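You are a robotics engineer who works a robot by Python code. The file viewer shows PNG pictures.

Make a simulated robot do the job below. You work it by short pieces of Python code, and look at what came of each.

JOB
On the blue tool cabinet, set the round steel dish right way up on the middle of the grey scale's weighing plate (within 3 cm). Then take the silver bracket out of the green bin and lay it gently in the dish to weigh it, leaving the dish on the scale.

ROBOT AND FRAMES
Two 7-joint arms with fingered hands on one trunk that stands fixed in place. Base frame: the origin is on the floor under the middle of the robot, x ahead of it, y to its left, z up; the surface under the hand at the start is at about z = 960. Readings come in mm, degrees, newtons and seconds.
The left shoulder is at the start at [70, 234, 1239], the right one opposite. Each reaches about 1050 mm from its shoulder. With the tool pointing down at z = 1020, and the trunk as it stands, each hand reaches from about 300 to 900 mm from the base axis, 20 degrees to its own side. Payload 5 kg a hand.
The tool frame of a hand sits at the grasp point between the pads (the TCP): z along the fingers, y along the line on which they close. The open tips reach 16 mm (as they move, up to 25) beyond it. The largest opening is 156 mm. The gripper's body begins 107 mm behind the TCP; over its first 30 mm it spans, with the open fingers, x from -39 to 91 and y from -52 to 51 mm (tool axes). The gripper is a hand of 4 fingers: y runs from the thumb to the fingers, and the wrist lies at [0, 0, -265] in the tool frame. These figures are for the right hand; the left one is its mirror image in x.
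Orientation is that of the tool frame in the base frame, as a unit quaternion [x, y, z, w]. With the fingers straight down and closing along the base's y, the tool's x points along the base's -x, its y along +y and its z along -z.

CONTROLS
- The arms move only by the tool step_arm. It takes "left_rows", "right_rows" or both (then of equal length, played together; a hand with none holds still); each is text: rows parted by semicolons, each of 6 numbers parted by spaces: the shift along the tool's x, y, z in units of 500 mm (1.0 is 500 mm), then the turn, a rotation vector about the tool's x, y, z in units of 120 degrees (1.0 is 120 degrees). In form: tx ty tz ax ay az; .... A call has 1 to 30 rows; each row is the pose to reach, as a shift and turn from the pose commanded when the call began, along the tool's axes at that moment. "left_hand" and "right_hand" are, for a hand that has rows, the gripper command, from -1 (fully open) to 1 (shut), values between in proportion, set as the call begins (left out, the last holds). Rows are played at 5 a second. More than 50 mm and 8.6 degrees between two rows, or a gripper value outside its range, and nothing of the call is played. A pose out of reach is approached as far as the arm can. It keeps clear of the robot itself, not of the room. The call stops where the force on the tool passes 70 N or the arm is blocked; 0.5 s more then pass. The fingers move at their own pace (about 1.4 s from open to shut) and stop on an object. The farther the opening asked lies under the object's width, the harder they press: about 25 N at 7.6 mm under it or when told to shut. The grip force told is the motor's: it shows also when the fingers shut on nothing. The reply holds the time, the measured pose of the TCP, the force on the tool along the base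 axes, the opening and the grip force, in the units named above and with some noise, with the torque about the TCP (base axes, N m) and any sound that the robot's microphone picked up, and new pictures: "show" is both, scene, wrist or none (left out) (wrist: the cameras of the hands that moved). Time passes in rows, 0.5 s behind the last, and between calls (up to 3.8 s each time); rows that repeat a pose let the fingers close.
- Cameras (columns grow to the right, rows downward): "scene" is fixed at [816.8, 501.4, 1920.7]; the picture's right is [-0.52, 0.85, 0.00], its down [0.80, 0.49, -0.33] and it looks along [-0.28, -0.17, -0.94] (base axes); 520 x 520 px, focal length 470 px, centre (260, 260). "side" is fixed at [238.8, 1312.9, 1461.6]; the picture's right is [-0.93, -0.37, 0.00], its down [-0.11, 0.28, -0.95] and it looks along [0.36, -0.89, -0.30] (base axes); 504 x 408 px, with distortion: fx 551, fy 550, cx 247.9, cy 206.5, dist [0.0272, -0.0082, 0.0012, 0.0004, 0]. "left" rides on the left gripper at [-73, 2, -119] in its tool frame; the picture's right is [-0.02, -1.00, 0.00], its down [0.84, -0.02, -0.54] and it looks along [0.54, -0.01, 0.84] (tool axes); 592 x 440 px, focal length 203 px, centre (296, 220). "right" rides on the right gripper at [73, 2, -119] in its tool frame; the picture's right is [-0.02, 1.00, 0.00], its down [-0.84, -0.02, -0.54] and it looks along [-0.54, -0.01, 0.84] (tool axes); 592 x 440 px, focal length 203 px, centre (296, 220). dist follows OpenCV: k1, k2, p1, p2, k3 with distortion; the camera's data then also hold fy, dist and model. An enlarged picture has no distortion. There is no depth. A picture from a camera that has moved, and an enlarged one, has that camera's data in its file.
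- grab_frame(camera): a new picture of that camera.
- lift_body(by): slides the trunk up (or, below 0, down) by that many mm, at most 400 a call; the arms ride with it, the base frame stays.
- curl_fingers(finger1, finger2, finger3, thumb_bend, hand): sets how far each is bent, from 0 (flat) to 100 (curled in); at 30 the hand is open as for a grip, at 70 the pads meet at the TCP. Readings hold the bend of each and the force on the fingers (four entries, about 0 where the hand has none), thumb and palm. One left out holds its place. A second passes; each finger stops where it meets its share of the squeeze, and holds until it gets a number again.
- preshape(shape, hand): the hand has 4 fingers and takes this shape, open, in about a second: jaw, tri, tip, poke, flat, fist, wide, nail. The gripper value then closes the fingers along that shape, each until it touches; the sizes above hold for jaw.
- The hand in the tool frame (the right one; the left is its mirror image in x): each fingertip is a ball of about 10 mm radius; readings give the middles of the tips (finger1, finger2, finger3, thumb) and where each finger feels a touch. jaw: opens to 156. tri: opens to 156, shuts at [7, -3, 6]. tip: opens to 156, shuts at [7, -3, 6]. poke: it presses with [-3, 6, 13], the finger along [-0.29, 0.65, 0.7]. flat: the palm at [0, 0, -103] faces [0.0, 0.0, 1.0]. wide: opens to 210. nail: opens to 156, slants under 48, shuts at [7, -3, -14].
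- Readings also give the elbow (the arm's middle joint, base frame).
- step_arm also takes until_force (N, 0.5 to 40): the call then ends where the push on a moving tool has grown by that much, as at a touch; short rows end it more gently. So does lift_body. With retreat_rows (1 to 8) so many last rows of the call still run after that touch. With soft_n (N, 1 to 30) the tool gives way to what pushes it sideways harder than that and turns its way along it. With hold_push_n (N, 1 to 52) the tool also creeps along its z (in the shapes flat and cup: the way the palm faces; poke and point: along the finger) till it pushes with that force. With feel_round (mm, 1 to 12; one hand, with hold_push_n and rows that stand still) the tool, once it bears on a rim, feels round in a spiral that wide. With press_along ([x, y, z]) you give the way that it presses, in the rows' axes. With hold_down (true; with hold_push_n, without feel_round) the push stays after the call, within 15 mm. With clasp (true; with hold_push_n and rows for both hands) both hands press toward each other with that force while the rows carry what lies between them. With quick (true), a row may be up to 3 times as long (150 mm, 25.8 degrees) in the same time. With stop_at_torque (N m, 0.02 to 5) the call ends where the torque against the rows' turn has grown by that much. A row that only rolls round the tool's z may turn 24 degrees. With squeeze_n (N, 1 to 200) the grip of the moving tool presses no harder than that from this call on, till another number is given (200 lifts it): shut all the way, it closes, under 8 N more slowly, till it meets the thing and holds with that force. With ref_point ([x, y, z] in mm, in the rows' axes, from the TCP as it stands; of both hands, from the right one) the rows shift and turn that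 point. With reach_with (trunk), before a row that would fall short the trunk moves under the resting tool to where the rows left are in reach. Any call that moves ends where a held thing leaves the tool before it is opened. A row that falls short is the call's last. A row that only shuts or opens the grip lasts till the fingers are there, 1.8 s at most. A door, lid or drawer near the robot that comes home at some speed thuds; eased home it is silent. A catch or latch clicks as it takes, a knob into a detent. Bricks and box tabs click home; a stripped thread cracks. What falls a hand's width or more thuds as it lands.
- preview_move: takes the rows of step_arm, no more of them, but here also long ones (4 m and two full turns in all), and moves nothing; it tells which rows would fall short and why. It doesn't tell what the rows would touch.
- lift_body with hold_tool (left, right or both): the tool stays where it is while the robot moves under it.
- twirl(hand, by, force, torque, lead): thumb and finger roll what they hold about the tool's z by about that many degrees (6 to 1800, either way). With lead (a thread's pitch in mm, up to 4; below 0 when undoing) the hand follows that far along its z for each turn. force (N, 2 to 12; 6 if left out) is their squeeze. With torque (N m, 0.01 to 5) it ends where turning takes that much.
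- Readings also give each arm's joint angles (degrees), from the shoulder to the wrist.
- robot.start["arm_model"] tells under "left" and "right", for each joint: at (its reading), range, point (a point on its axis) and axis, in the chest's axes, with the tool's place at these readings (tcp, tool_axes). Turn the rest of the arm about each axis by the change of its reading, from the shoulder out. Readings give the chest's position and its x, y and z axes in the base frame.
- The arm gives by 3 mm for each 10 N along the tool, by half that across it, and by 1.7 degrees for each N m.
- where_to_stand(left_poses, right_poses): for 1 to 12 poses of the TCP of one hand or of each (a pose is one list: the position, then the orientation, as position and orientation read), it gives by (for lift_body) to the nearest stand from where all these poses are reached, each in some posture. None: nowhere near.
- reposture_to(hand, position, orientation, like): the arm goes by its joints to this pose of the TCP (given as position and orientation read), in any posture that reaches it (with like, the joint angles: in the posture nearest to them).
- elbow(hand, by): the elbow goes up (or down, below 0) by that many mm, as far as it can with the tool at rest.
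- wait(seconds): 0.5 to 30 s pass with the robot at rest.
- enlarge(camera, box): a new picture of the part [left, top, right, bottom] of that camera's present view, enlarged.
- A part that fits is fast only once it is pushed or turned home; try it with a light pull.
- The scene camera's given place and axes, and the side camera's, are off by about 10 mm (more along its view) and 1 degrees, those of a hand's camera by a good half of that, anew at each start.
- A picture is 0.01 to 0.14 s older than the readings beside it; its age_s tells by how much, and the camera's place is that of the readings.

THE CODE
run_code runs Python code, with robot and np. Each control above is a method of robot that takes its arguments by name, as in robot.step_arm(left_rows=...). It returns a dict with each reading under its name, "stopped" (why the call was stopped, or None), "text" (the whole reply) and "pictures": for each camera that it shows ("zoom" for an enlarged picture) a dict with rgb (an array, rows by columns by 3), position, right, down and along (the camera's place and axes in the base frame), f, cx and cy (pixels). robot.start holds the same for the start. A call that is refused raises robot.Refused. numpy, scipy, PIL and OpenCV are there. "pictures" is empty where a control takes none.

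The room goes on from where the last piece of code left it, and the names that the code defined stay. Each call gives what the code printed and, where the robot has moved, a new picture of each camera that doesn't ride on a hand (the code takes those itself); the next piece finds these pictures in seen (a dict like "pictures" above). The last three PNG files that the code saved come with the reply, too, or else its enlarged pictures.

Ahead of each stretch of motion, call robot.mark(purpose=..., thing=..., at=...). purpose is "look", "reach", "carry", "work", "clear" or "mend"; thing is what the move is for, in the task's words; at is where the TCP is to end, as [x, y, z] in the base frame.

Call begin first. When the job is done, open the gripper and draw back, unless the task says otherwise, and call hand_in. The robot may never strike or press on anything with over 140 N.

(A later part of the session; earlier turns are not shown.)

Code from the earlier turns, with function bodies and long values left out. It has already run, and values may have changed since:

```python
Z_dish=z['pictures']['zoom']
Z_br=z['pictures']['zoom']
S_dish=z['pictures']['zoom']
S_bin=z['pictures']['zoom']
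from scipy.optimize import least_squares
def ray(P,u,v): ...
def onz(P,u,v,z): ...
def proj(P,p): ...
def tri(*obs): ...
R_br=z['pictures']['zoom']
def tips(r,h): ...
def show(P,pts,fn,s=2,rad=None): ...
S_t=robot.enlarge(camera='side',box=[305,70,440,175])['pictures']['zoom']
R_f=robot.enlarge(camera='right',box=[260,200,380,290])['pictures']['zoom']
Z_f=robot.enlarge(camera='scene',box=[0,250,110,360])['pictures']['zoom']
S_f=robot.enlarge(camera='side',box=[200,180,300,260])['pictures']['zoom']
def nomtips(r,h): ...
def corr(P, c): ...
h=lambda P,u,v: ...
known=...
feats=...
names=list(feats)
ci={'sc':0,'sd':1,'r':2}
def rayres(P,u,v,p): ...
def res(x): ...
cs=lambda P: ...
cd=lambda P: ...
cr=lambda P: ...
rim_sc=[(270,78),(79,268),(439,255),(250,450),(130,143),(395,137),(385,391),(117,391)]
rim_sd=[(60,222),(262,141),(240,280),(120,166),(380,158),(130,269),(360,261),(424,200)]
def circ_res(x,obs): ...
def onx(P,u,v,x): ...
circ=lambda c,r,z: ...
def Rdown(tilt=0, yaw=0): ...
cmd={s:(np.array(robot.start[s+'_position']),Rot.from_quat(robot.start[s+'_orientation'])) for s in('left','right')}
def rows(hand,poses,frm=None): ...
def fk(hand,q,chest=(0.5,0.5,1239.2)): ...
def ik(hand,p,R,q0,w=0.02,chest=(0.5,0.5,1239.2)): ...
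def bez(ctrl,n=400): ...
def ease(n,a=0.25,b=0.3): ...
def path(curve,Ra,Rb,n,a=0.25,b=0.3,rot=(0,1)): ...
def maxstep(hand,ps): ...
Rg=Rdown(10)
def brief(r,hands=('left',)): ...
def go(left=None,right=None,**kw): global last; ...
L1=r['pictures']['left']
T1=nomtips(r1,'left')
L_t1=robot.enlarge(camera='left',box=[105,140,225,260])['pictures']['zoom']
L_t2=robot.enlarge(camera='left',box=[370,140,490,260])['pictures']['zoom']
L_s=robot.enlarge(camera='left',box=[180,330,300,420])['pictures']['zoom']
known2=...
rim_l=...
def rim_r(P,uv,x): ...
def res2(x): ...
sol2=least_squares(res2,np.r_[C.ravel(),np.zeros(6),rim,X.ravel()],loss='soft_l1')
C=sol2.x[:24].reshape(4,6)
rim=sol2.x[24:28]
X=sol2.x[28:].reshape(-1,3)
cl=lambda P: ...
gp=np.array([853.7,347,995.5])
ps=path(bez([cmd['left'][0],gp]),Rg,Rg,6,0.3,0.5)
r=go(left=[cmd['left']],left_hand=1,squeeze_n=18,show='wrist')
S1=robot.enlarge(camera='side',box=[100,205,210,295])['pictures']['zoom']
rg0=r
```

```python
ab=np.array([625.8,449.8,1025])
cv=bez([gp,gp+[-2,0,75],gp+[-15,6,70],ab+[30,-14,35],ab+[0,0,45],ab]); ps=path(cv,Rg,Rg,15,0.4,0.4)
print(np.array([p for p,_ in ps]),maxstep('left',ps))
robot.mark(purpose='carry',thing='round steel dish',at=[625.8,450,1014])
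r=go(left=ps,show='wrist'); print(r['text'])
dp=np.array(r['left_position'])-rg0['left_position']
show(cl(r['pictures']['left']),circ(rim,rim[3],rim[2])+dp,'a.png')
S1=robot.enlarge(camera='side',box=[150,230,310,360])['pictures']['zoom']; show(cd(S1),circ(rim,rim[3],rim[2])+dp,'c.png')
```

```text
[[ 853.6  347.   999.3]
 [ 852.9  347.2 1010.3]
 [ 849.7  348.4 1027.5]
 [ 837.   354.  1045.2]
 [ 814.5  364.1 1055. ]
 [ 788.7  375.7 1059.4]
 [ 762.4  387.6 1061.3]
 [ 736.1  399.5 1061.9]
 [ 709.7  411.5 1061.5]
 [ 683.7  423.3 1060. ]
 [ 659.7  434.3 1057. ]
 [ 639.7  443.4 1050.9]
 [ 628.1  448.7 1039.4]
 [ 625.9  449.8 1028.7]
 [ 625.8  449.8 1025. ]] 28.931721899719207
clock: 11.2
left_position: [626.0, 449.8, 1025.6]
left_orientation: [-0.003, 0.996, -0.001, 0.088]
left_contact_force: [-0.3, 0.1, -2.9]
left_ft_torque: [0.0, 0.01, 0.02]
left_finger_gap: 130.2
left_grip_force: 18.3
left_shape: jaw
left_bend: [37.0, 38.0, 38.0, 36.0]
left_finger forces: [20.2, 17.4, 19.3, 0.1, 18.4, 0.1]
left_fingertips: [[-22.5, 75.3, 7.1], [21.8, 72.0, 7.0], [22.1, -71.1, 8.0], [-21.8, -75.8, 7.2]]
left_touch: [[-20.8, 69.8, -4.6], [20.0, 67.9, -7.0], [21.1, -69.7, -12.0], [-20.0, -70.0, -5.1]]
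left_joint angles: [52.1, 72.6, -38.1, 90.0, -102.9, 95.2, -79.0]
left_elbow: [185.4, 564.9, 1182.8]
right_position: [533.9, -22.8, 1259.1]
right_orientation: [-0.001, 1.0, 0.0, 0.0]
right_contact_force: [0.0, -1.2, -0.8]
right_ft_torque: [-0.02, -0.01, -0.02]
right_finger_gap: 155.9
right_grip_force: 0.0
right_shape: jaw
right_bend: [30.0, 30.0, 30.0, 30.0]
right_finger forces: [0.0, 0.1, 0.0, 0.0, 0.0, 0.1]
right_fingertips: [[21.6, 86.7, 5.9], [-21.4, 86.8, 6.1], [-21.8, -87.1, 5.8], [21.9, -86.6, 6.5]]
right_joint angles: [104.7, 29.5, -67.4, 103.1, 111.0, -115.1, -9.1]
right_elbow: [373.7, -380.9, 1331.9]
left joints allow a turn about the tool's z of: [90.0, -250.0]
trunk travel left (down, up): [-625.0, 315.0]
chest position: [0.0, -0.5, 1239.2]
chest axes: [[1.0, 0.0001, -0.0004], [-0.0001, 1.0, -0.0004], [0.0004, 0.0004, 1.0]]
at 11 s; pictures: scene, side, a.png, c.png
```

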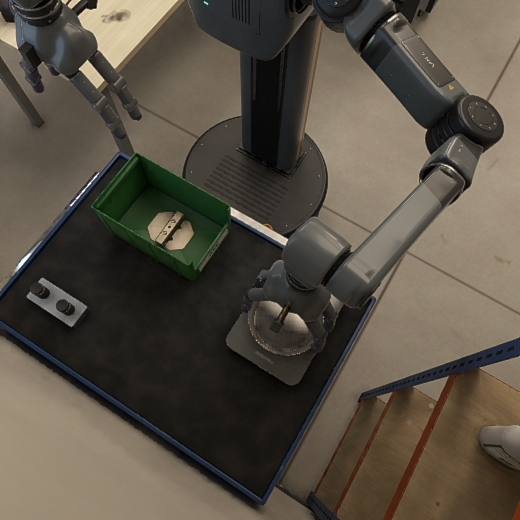

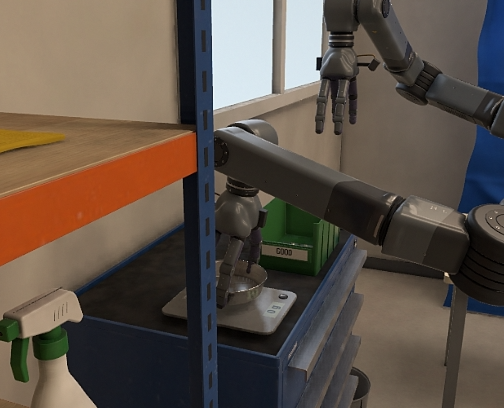

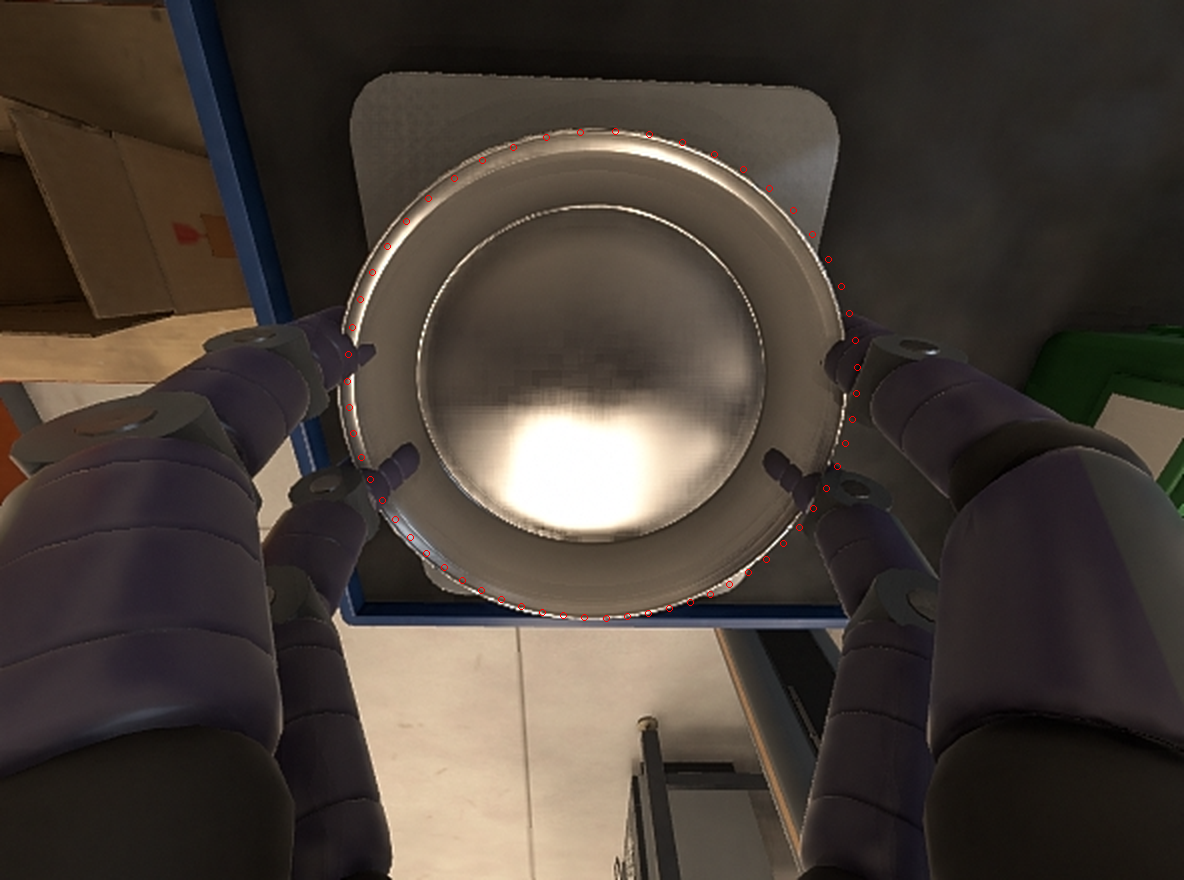

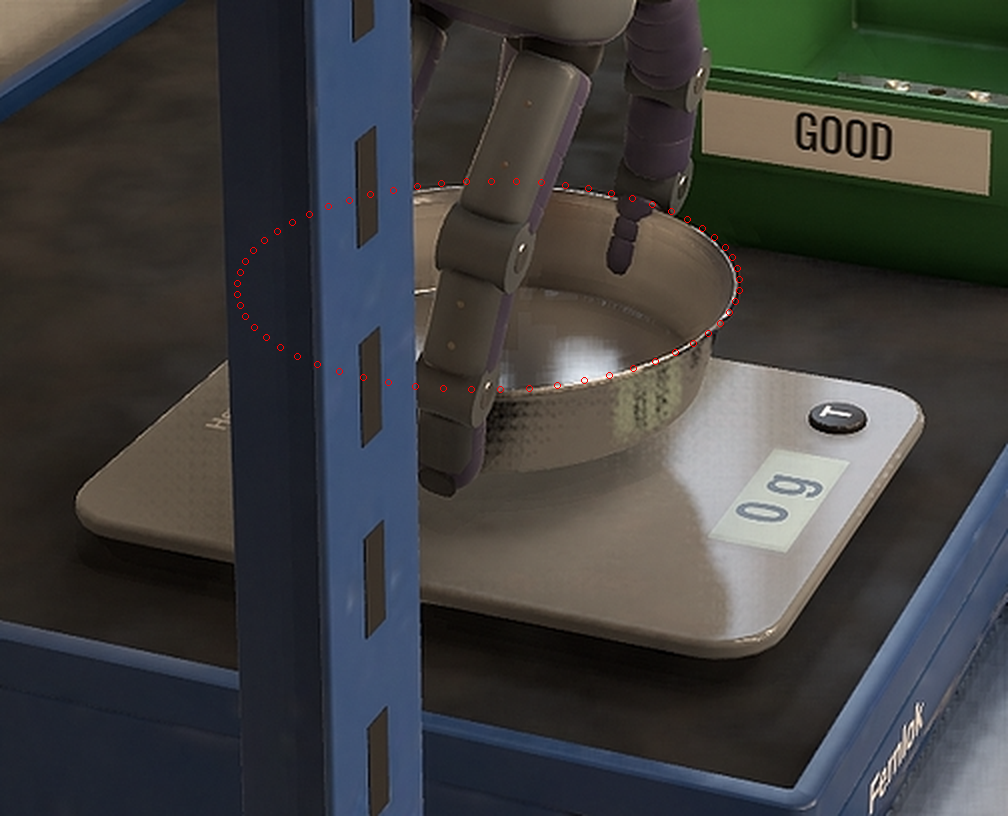

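```python
ps=[(ab+[0,0,-d],Rg) for d in (4,8,10.5,12.5,14,15.5)]
r=go(left=ps,until_force=3,show='none'); brief(r)
S1=robot.enlarge(camera='side',box=[150,230,310,360])['pictures']['zoom']; show(cd(S1),[],'c.png')
```

```text
stopped: stopped in row 6 (left hand): the force on the tool changed by as much as was asked; the commanded pose now lies on the row's line, as far along as the tool got clock 13.1
  left position [625.2, 451.5, 1011.9]
  left orientation [-0.002, 0.996, -0.001, 0.088]
  left contact_force [-0.6, 1.4, -0.8]
  left ft_torque [-0.02, -0.05, 0.03]
  left finger_gap 130.1
  left grip_force 18.2
  left finger forces [19.8, 17.1, 19.3, 0.1, 18.3, 0.0]
  left fingertips [[-22.5, 75.3, 7.1], [21.8, 72.0, 7.0], [21.8, -72.6, 6.8], [-21.8, -75.8, 7.2]]
  left joint angles [50.8, 73.0, -38.4, 90.3, -102.8, 93.5, -78.9]
  left elbow [179.8, 569.2, 1184.3]
at 13 s; pictures: scene, side, c.png
```

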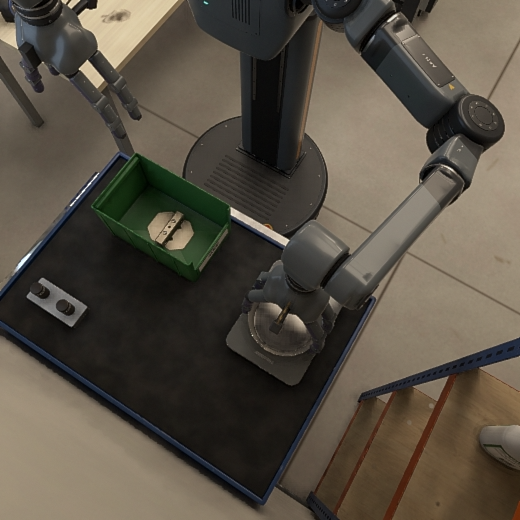

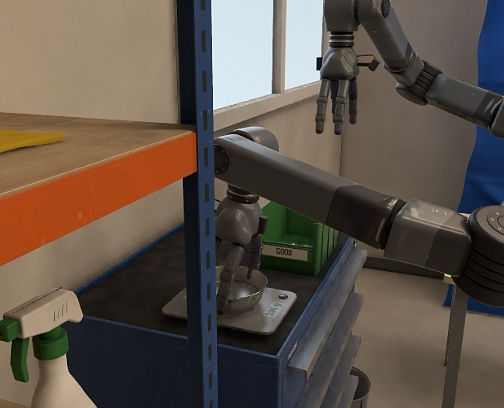

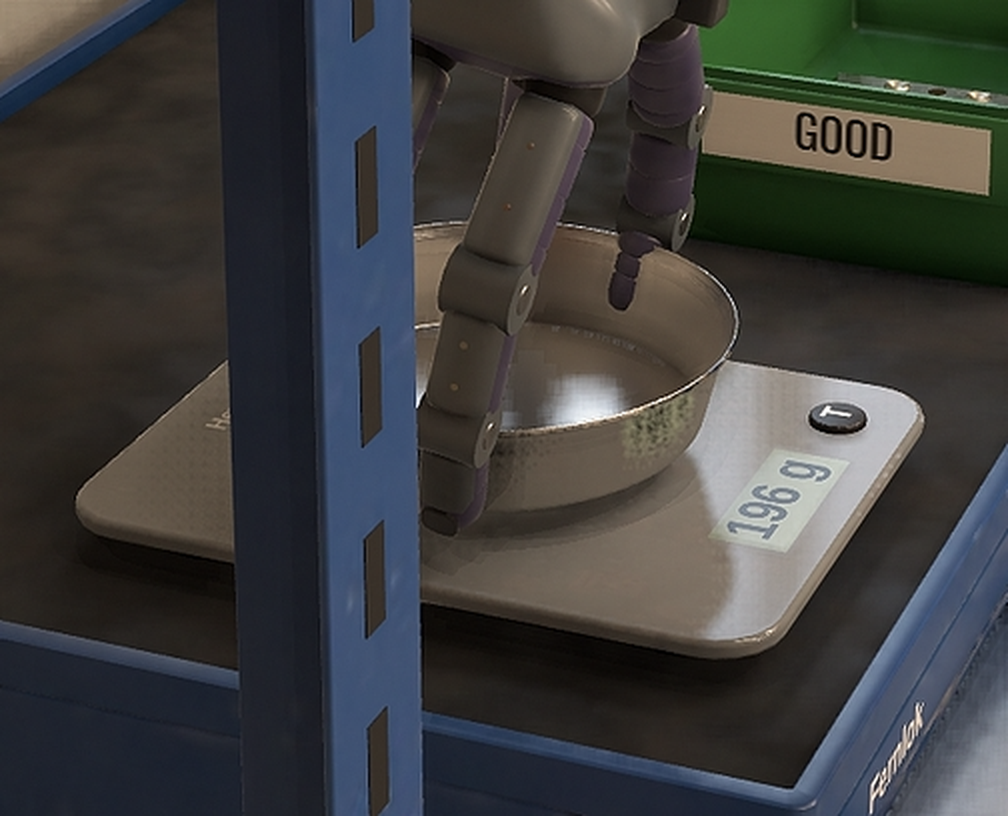

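```python
p=cmd['left'][0].copy(); cmd['left']=(p,Rg)
up=p+[-9,0,52]
ps=[(p,Rg)]*3+path(bez([p,up]),Rg,Rg,4,0.4,0.4)
robot.mark(purpose='clear',thing='round steel dish',at=up.tolist())
r=go(left=ps,left_hand=-1,show='wrist'); brief(r)
L2=r['pictures']['left']; show(cl(L2),circ([623.5,451],75,1021.5),'a.png')
S1=robot.enlarge(camera='side',box=[150,230,310,360])['pictures']['zoom']; show(cd(S1),circ([623.5,451],75,1021.5),'c.png')
def ony(P,u,v,y):
    o,d=ray(P,u,v); return o+d*(y-o[1])/d[1]
print('camera housing low point',[ony(cd(S_t),508/2,22/2,y)-robot.start['left_position'] for y in (410,422,434)])
for n,a,b in [('top--',(587,223),(296,109)),('top-+',(668,272),(350,108)),('top+-',(280,628),(263,364)),('top++',(366,677),(306,364)),
   ('w1',(177,450),(137,293)),('w2',(328,250),(148,172)),('w3',(815,538),(442,158)),('w4',(668,745),(416,282)),('hole',(475,443),(304,244))]:
    print(n,tri((cs(Z_br),a[0]/2,a[1]/2),(cr(R_br),*b)))
```

```text
stopped: None clock 16.0
  left position [616.3, 449.6, 1063.8]
  left orientation [-0.002, 0.996, -0.001, 0.087]
  left contact_force [0.3, 0.0, -0.5]
  left ft_torque [-0.03, 0.04, 0.01]
  left finger_gap 156.0
  left grip_force 0.0
  left finger forces [0.1, 0.0, 0.0, 0.0, 0.0, 0.1]
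  left fingertips [[-22.4, 87.4, 5.8], [22.3, 87.6, 6.0], [20.5, -86.8, 6.8], [-22.3, -87.8, 5.7]]
  left joint angles [54.9, 73.1, -36.6, 90.8, -101.9, 99.5, -78.7]
  left elbow [184.7, 563.0, 1192.2]
camera housing low point [array([ 56.8, -10.4, 105.6]), array([ 54.9,   1.6, 106.3]), array([ 53. ,  13.6, 107. ])]
top-- (array([536.4, 121.5, 983.4]), array([0.1, 0.1]))
top-+ (array([536.7, 137.7, 984. ]), array([0.1, 0.1]))
top+- (array([618.7, 123. , 985.7]), array([0.8, 0.8]))
top++ (array([618.7, 138.4, 985.3]), array([0., 0.]))
w1 (array([598.4,  82.4, 966. ]), array([0.1, 0.1]))
w2 (array([557.4,  82. , 966.6]), array([0.3, 0.3]))
w3 (array([556.7, 177.6, 966.5]), array([0.5, 0.5]))
w4 (array([598. , 178.3, 966.5]), array([0.7, 0.7]))
hole (array([577.5, 130. , 986. ]), array([0.3, 0.3]))
at 16 s; pictures: scene, side, a.png, c.png
```

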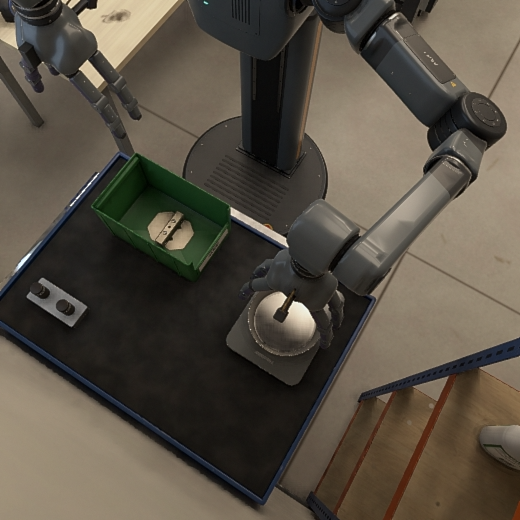

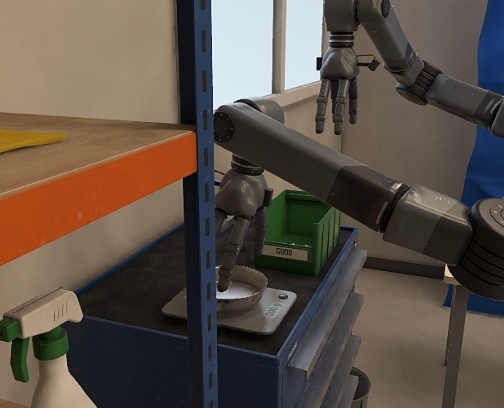

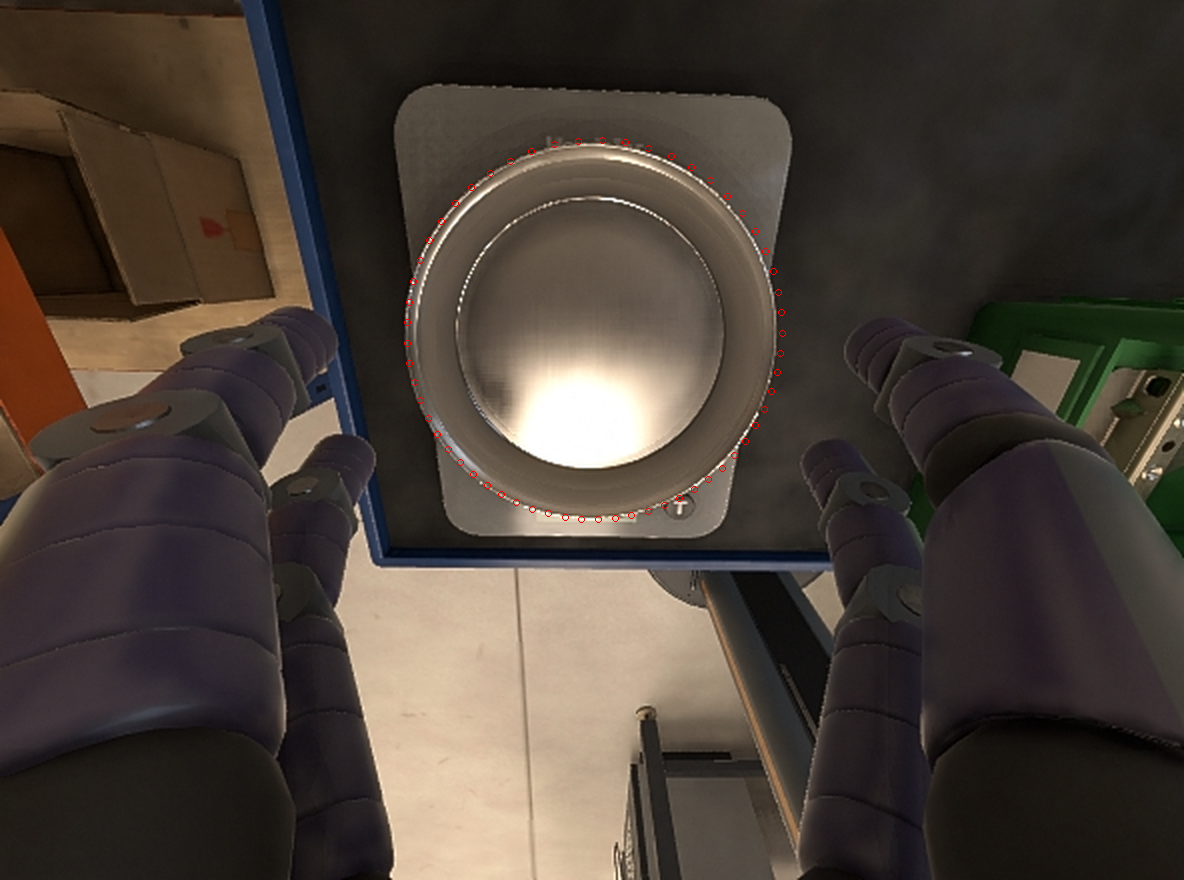

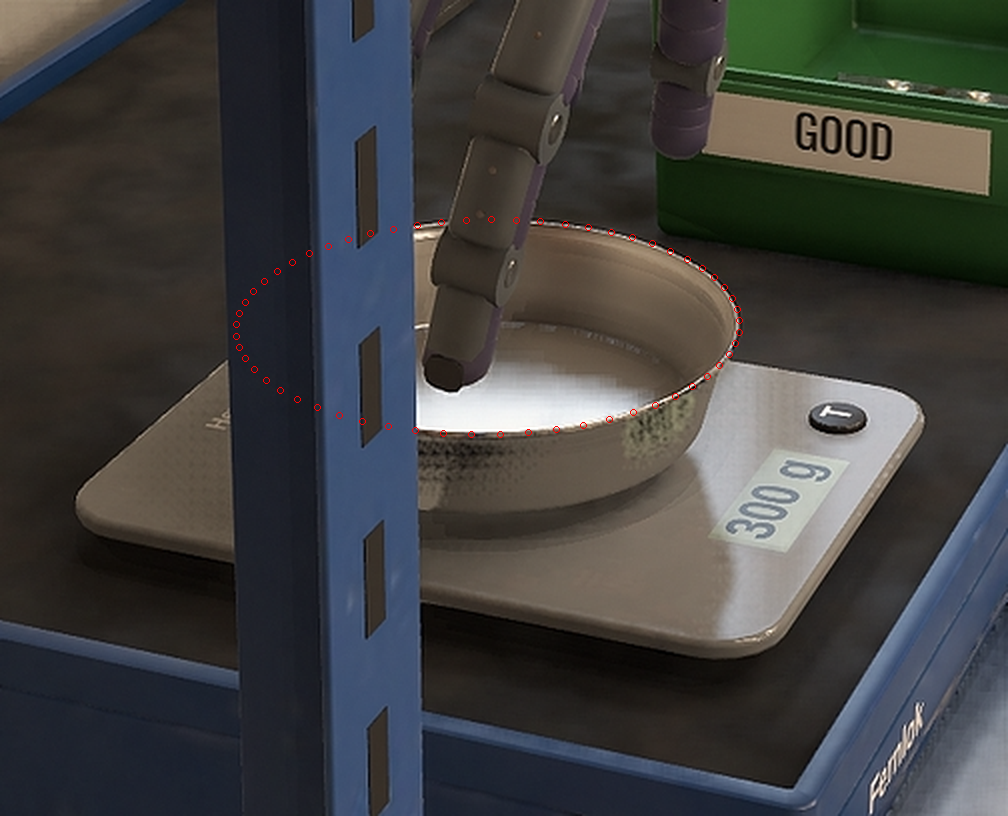

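```python
print('front wall top',ony(cd(S_bin),88,222,247),ony(cd(S_bin),290,249,245))
Rb=Rdown(2)
pl=cmd['left'][0]; preb=np.array([576,130,1030])
cv=bez([pl,pl+[-25,-40,35],[572,330,1105],[576,150,1115],[576,130,1085],preb]); psl=path(cv,Rg,Rb,14,0.3,0.4,rot=(0,0.6))
pr,Rr=cmd['right']; pr2=np.array([525,-150,1259])
psr=path(bez([pr,pr2]),Rr,Rr,7,0.4,0.4)+[(pr2,Rr)]*7
print(np.array([p for p,_ in psl]),maxstep('left',psl),maxstep('right',psr))
print(robot.preview_move(left_rows=rows('left',psl+[([577.5,130,984],Rb)]),right_rows=rows('right',psr+psr[-1:]))['text'])
```

```text
front wall top [ 638.4  247.  1030.1] [ 514.7  245.  1030.2]
[[ 613.4  446.8 1067.7]
 [ 606.4  431.9 1076.6]
 [ 598.   406.4 1085.9]
 [ 590.8  373.9 1093.1]
 [ 585.6  339.1 1097.6]
 [ 581.9  303.9 1100.1]
 [ 579.3  268.5 1100.8]
 [ 577.5  233.1 1099.3]
 [ 576.4  198.  1094.9]
 [ 576.   165.7 1085.8]
 [ 575.9  141.5 1069.5]
 [ 576.   131.7 1049.2]
 [ 576.   130.1 1034.9]
 [ 576.   130.  1030. ]] 35.486230685721715 25.733760288763193
every row is in reach
left fingertips at the last pose, as now bent (base frame): [[601.0, 217.0, 978.0], [557.0, 217.0, 976.0], [557.0, 42.0, 975.0], [601.0, 41.0, 978.0]]
right fingertips at the last pose, as now bent (base frame): [[504.0, -63.0, 1253.0], [548.0, -63.0, 1253.0], [548.0, -237.0, 1253.0], [504.0, -237.0, 1253.0]]
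at 16 s; pictures: scene, side
```

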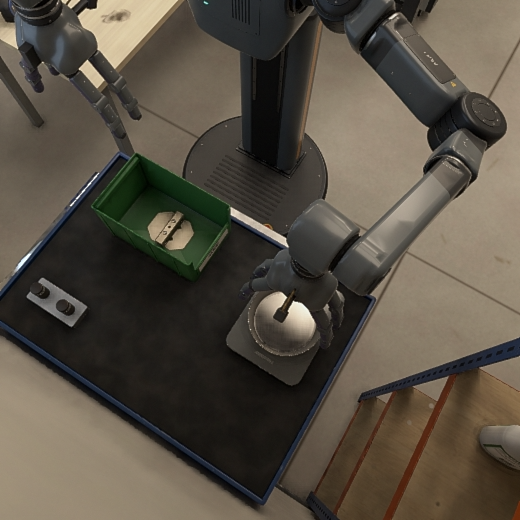

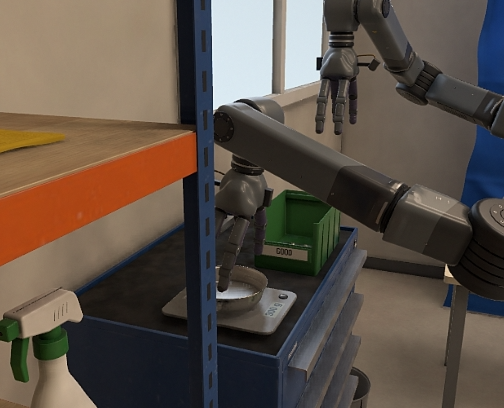

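```python
robot.mark(purpose='reach',thing='silver bracket',at=[577.5,130,984])
r=go(left=psl,right=psr,left_hand=0.43,squeeze_n=12,show='wrist'); print(r['text']); r3=r
L3=r['pictures']['left']
brk=np.array([[536.4,121.8,984.5],[536.7,138,984.5],[618.7,122,984.5],[618.7,138.2,984.5],[598.4,82.4,966.4],[557.4,82,966.4],[556.7,177.6,966.4],[598,178.3,966.4],[577.5,130,985]])
show(cl(L3),brk,'a.png')
L3z=robot.enlarge(camera='left',box=[200,120,400,270])['pictures']['zoom']; show(cl(L3z),brk,'b.png')
S3=robot.enlarge(camera='side',box=[240,150,365,290])['pictures']['zoom']; show(cd(S3),tips(r,'left'),'c.png',rad=10)
```

```text
clock: 19.0
left_position: [577.1, 127.1, 1029.2]
left_orientation: [-0.002, 1.0, -0.001, 0.018]
left_contact_force: [-0.6, -0.1, -0.3]
left_ft_torque: [0.02, 0.01, 0.01]
left_finger_gap: 43.9
left_grip_force: 0.1
left_shape: jaw
left_bend: [59.0, 59.0, 59.0, 59.0]
left_finger forces: [0.0, 0.1, 0.1, 0.0, 0.0, 0.0]
left_fingertips: [[-22.1, 32.2, 6.0], [21.3, 31.5, 5.9], [21.5, -31.4, 6.2], [-21.8, -32.0, 5.8]]
left_joint angles: [78.9, 46.5, -69.2, 99.0, -97.5, 102.3, -39.7]
left_elbow: [328.9, 465.7, 1202.9]
right_position: [526.8, -150.9, 1258.8]
right_orientation: [0.0, 1.0, 0.0, 0.0]
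right_contact_force: [-1.0, -0.7, 0.3]
right_ft_torque: [0.03, -0.01, -0.02]
right_finger_gap: 155.9
right_grip_force: 0.3
right_shape: jaw
right_bend: [30.0, 30.0, 30.0, 30.0]
right_finger forces: [0.1, 0.0, 0.1, 0.0, 0.0, 0.0]
right_fingertips: [[21.6, 86.7, 5.9], [-21.4, 86.8, 6.1], [-21.8, -87.1, 5.8], [21.9, -86.6, 6.5]]
right_joint angles: [120.3, 49.3, -83.8, 110.8, 120.2, -109.0, -22.3]
right_elbow: [286.9, -477.2, 1368.8]
left joints allow a turn about the tool's z of: [130.0, -210.0]
right joints allow a turn about the tool's z of: [220.0, -150.0]
trunk travel left (down, up): [-626.0, 314.0]
chest position: [1.0, -0.1, 1238.4]
chest axes: [[1.0, 0.0, -0.0002], [0.0, 1.0, 0.0], [0.0002, 0.0, 1.0]]
at 19 s; pictures: scene, side, a.png, b.png, c.png
```

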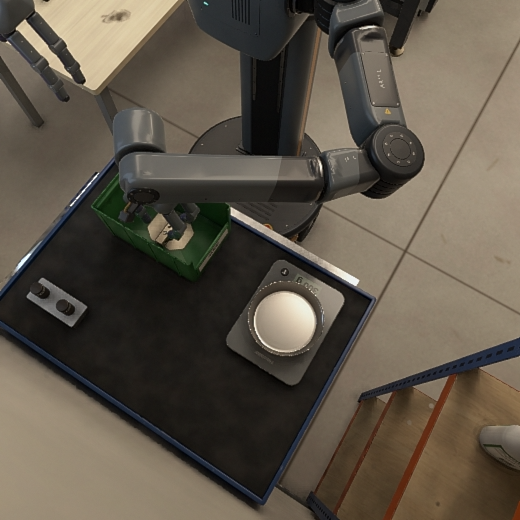

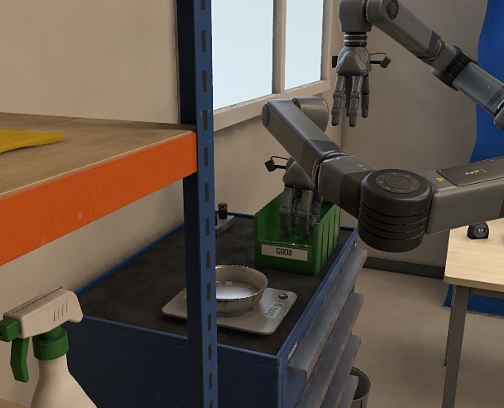

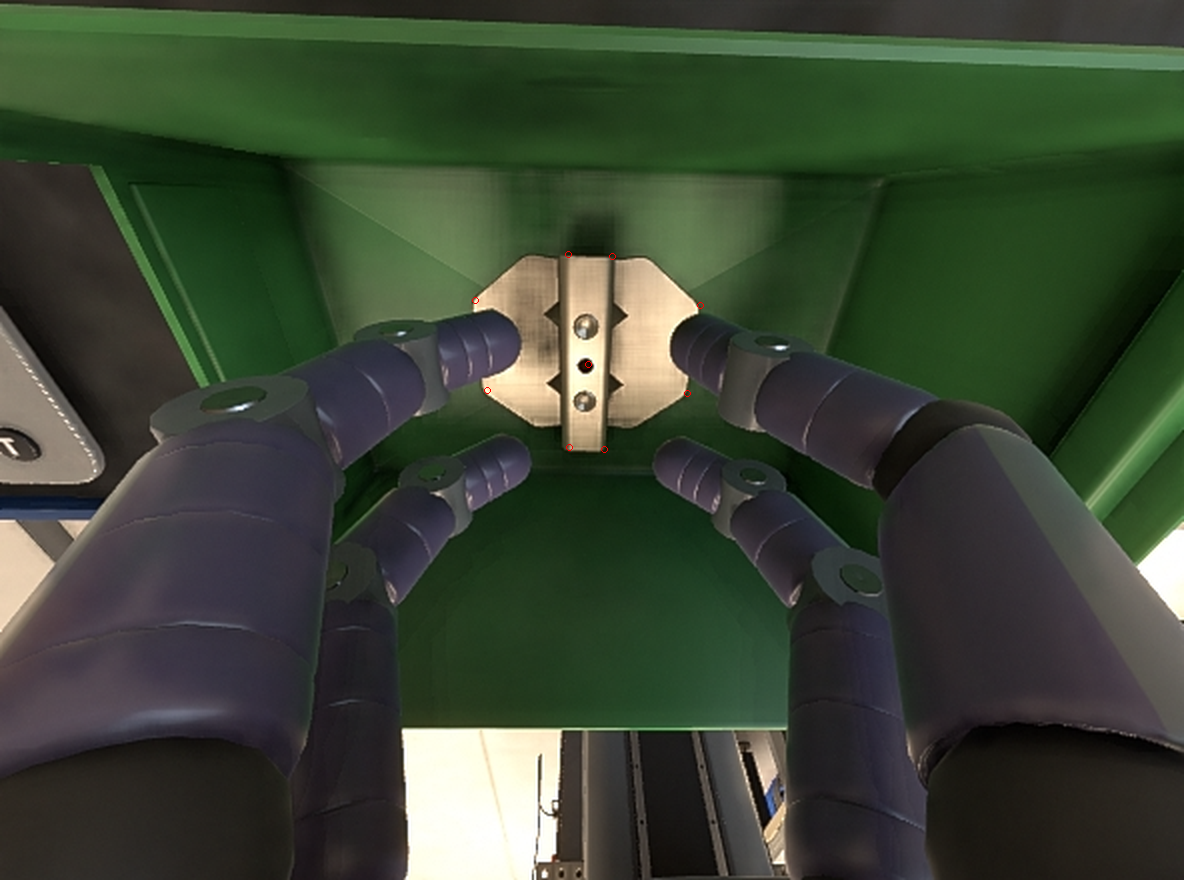

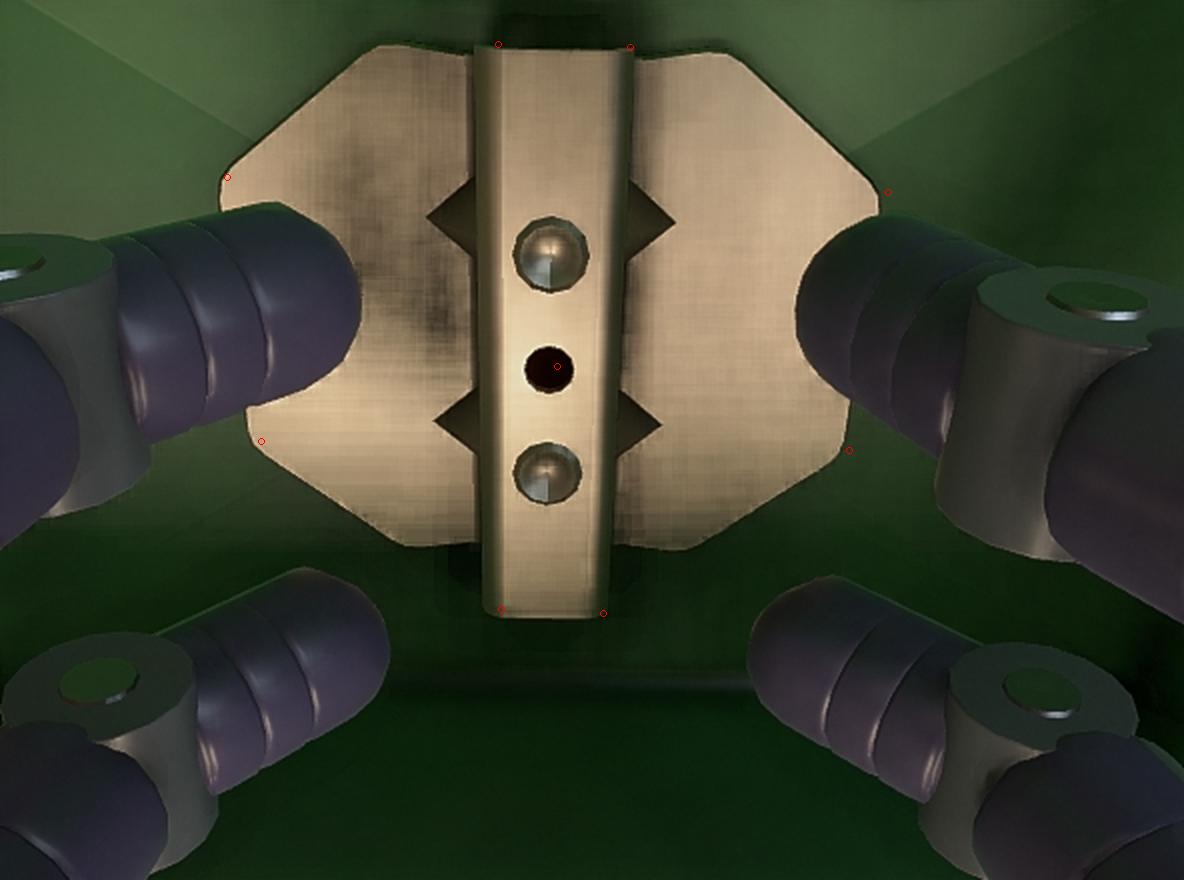

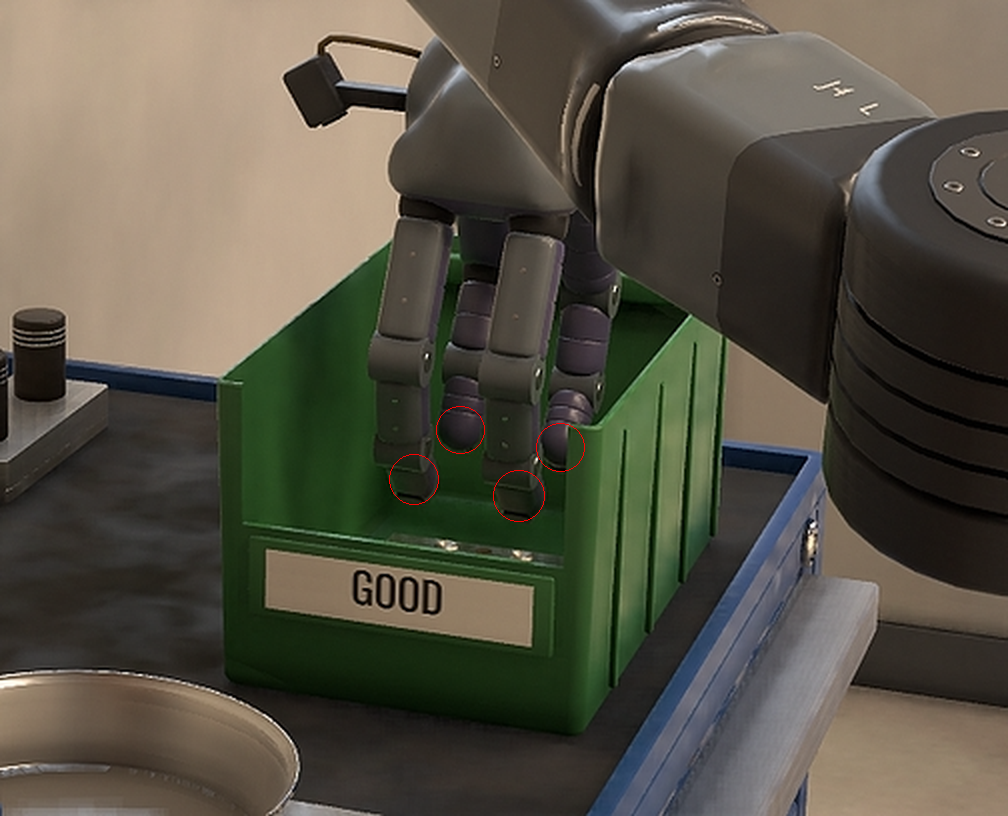

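```python
print('hole',onz(cl(L3z),549/2,369/2,985),'housing',ony(cd(S3),313/2,127/2,127+13)-r3['left_position'])
gb=np.array([576.3,133.3,985.2])
ps=path(bez([cmd['left'][0],[576.1,133.3,1008],gb]),Rb,Rb,6,0.3,0.6)
r=go(left=ps,show='wrist'); brief(r); r4=r
L4z=robot.enlarge(camera='left',box=[200,110,400,260])['pictures']['zoom']; show(cl(L4z),brk,'b.png')
S3=robot.enlarge(camera='side',box=[240,150,365,290])['pictures']['zoom']; show(cd(S3),tips(r,'left'),'c.png',rad=10)
```

```text
hole [577.1 131.2 985. ] housing [ 73.9  12.9 130.6]
stopped: None clock 20.6
  left position [577.6, 132.9, 984.9]
  left orientation [-0.001, 1.0, 0.0, 0.019]
  left contact_force [-0.4, -0.3, 0.7]
  left ft_torque [0.02, 0.06, -0.01]
  left finger_gap 43.9
  left grip_force 0.0
  left finger forces [0.1, 0.3, 0.0, 0.0, 0.0, 0.0]
  left fingertips [[-22.1, 32.2, 6.0], [21.3, 31.5, 5.9], [21.5, -31.4, 6.2], [-21.8, -32.0, 5.8]]
  left joint angles [75.5, 47.7, -70.8, 99.7, -99.9, 98.3, -40.5]
  left elbow [325.8, 474.8, 1184.5]
at 21 s; pictures: scene, side, b.png, c.png
```

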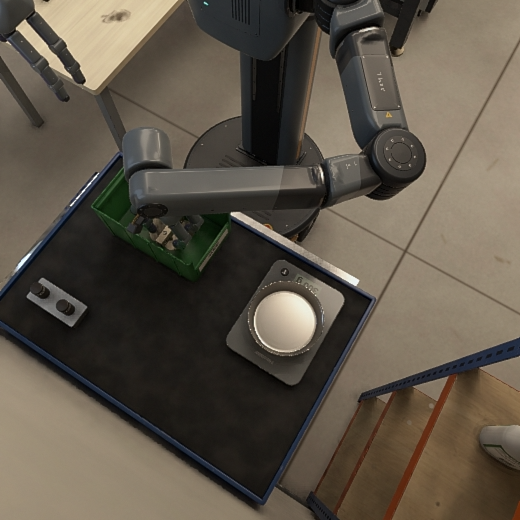

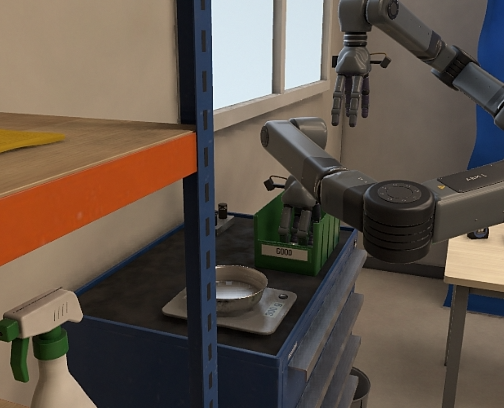

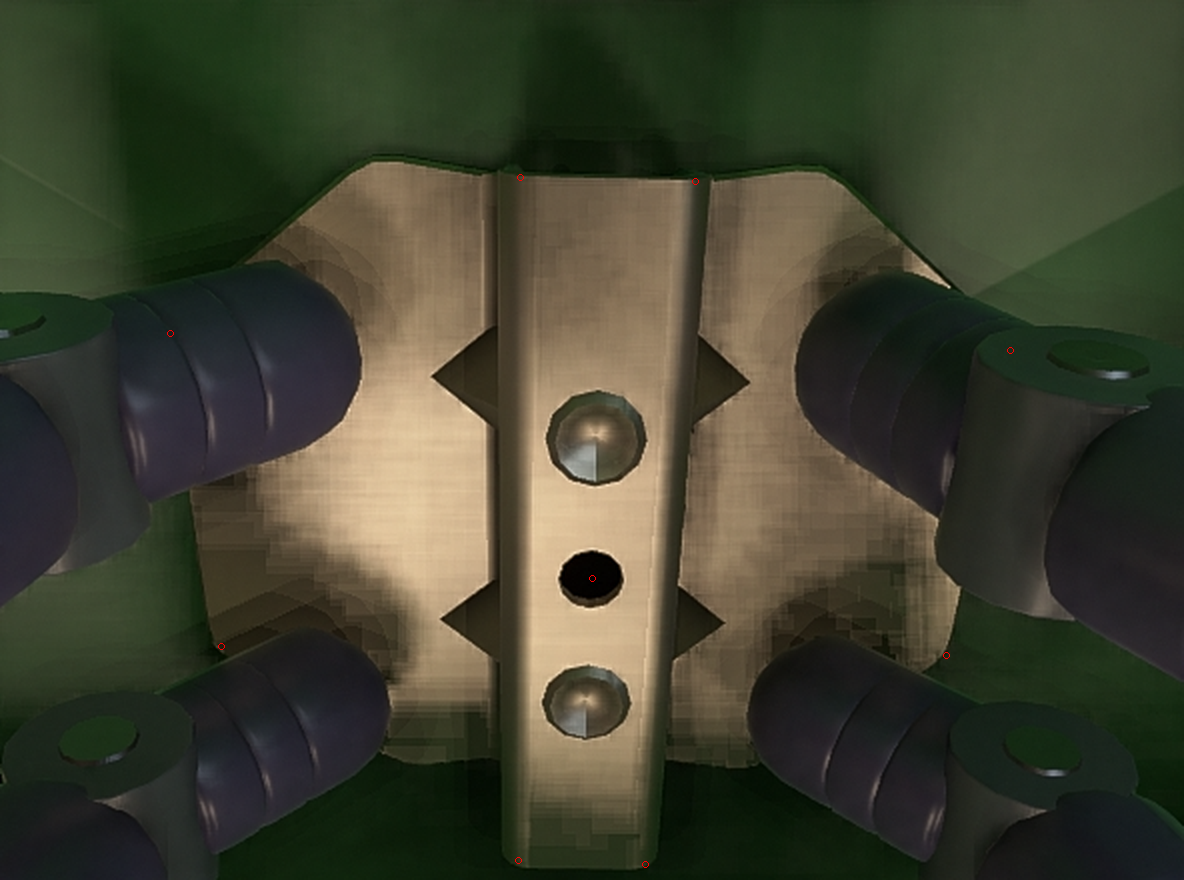

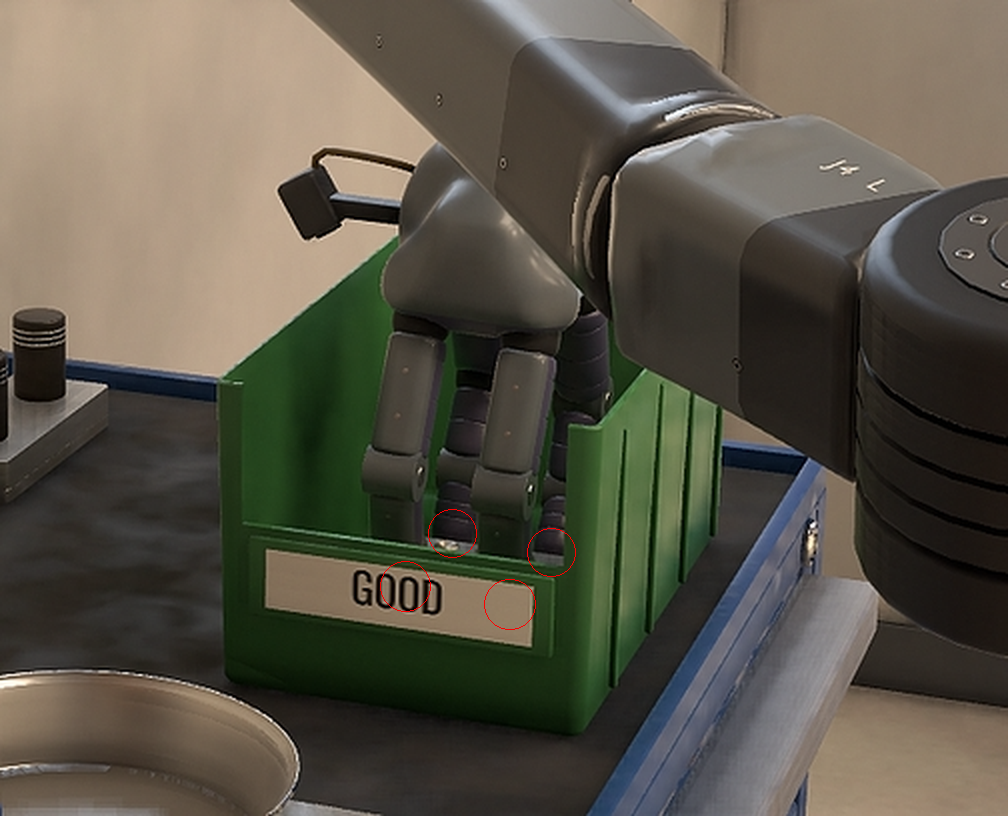

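```python
gb2=gb+[0,-2.0,0]
r=go(left=[(gb2,Rb)]*5,left_hand=1,squeeze_n=12,show='wrist'); print(r['text']); r5=r
L5z=robot.enlarge(camera='left',box=[200,110,400,260])['pictures']['zoom']; show(cl(L5z),brk,'b.png')
```

```text
clock: 22.6
left_position: [577.6, 129.9, 984.6]
left_orientation: [-0.002, 1.0, 0.002, 0.018]
left_contact_force: [0.7, 0.5, 3.7]
left_mean force: [0.1, 0.28, 1.12]
left_ft_torque: [0.21, 0.08, -0.03]
left_finger_gap: 15.6
left_grip_force: 12.2
left_shape: jaw
left_bend: [66.0, 66.0, 66.0, 66.0]
left_finger forces: [14.4, 12.7, 11.2, 0.1, 11.8, 0.0]
left_fingertips: [[-22.6, 18.1, 7.0], [22.2, 17.4, 5.3], [22.0, -17.6, 5.6], [-21.9, -16.5, 5.9]]
left_touch: [[-18.0, 13.6, 14.0], [17.1, 14.9, 15.9], [18.4, -14.9, 12.0], [-22.6, -9.9, 5.7]]
left_joint angles: [75.7, 47.3, -70.9, 99.5, -100.1, 98.6, -40.3]
left_elbow: [325.1, 469.7, 1185.6]
right_position: [526.5, -151.0, 1258.9]
right_orientation: [0.0, 1.0, 0.0, 0.0]
right_contact_force: [0.4, 0.9, 0.0]
right_mean force: [-0.01, -0.23, 0.13]
right_ft_torque: [-0.01, -0.02, 0.0]
right_finger_gap: 155.9
right_grip_force: 0.1
right_shape: jaw
right_bend: [30.0, 30.0, 30.0, 30.0]
right_finger forces: [0.0, 0.0, 0.0, 0.1, 0.0, 0.0]
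right_fingertips: [[21.6, 86.7, 5.9], [-21.4, 86.8, 6.1], [-21.8, -87.1, 5.8], [21.9, -86.6, 6.5]]
right_joint angles: [120.3, 49.3, -83.8, 110.8, 120.2, -109.0, -22.3]
right_elbow: [286.9, -477.2, 1368.8]
left joints allow a turn about the tool's z of: [130.0, -220.0]
trunk travel left (down, up): [-626.0, 314.0]
chest position: [0.8, -0.2, 1238.5]
chest axes: [[1.0, 0.0, 0.0001], [0.0, 1.0, 0.0001], [-0.0001, -0.0001, 1.0]]
at 23 s; pictures: scene, side, b.png
```

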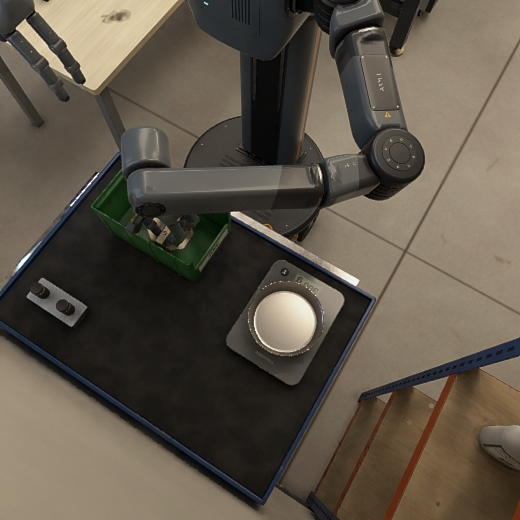

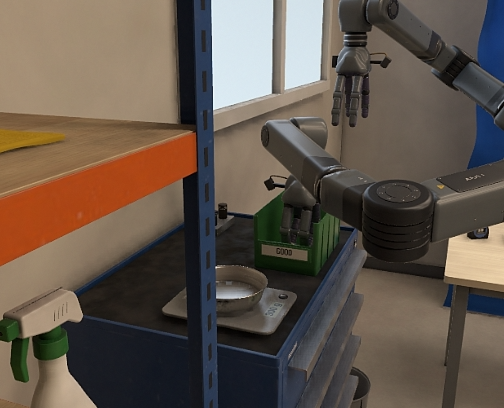

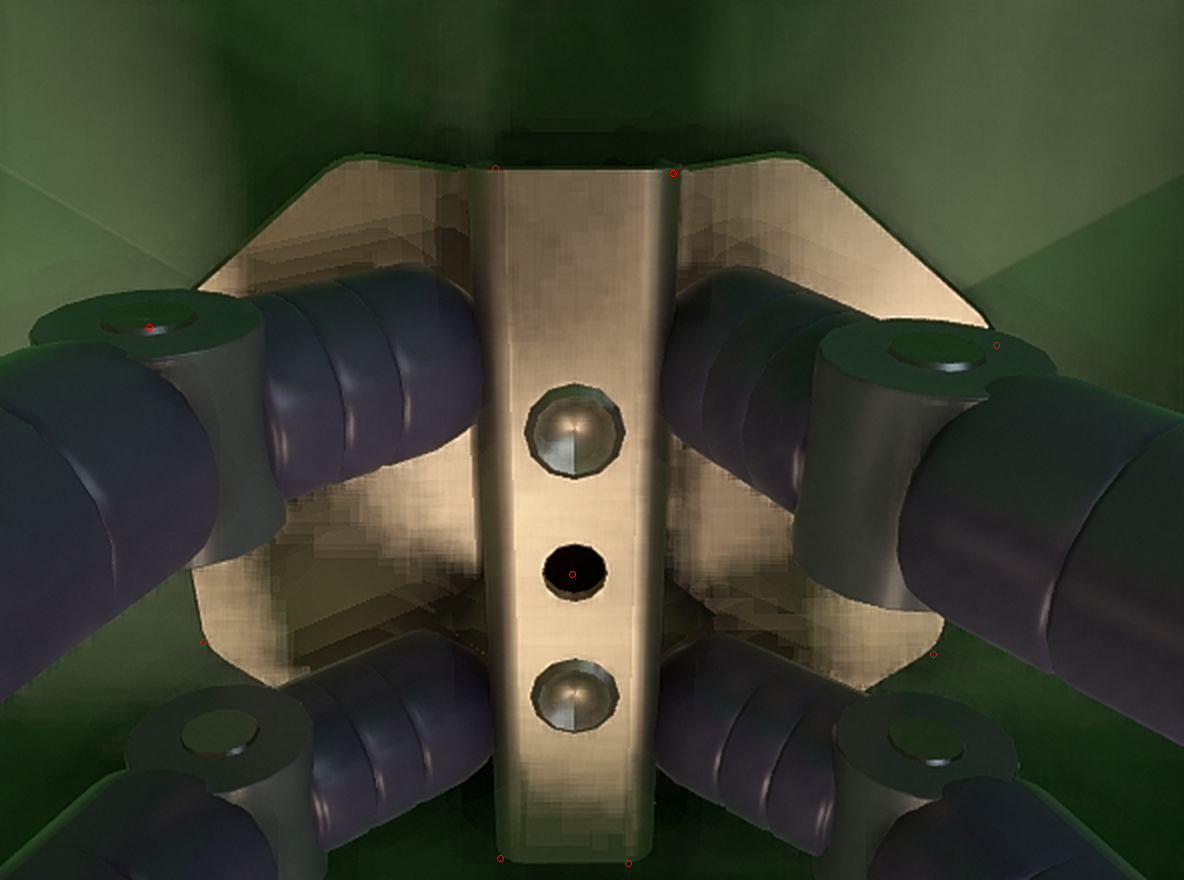

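```python
Z6=robot.enlarge(camera='scene',box=[220,252,352,384])['pictures']['zoom']
show(cs(Z6),np.r_[circ([623,452],75,1021),[[618,450.3,979.5]]],'a.png')
ad=np.array([622.3,452.5,1021.5])
cv=bez([gb2,gb2+[0,0,110],gb2+[0,-5,140],[572,230,1125],[575,340,1110],[622,455,1115],ad+[0,0,70],ad]); ps=path(cv,Rb,Rb,20,0.35,0.4)
print(np.array([p for p,_ in ps]),maxstep('left',ps))
print(robot.preview_move(left_rows=rows('left',ps))['text'])
```

```text
[[ 576.3  131.3  988.9]
 [ 576.3  131.3  999.6]
 [ 576.3  131.4 1016.9]
 [ 576.2  132.6 1039.8]
 [ 576.1  138.4 1066.6]
 [ 576.   156.  1091.2]
 [ 576.6  184.7 1105.3]
 [ 578.2  216.6 1111.5]
 [ 580.8  248.9 1113.9]
 [ 584.3  281.2 1114.1]
 [ 588.8  313.3 1112.8]
 [ 594.2  345.3 1110.1]
 [ 600.5  376.6 1105.8]
 [ 607.6  406.  1098.9]
 [ 614.7  431.1 1087.4]
 [ 620.   446.9 1069.1]
 [ 621.9  451.7 1049.3]
 [ 622.3  452.5 1034. ]
 [ 622.3  452.5 1024.6]
 [ 622.3  452.5 1021.5]] 32.498356904229674
every row is in reach
left fingertips at the last pose, as now bent (base frame): [[645.0, 469.0, 1014.0], [601.0, 468.0, 1014.0], [601.0, 433.0, 1014.0], [645.0, 434.0, 1015.0]]
at 23 s; pictures: scene, side, a.png
```

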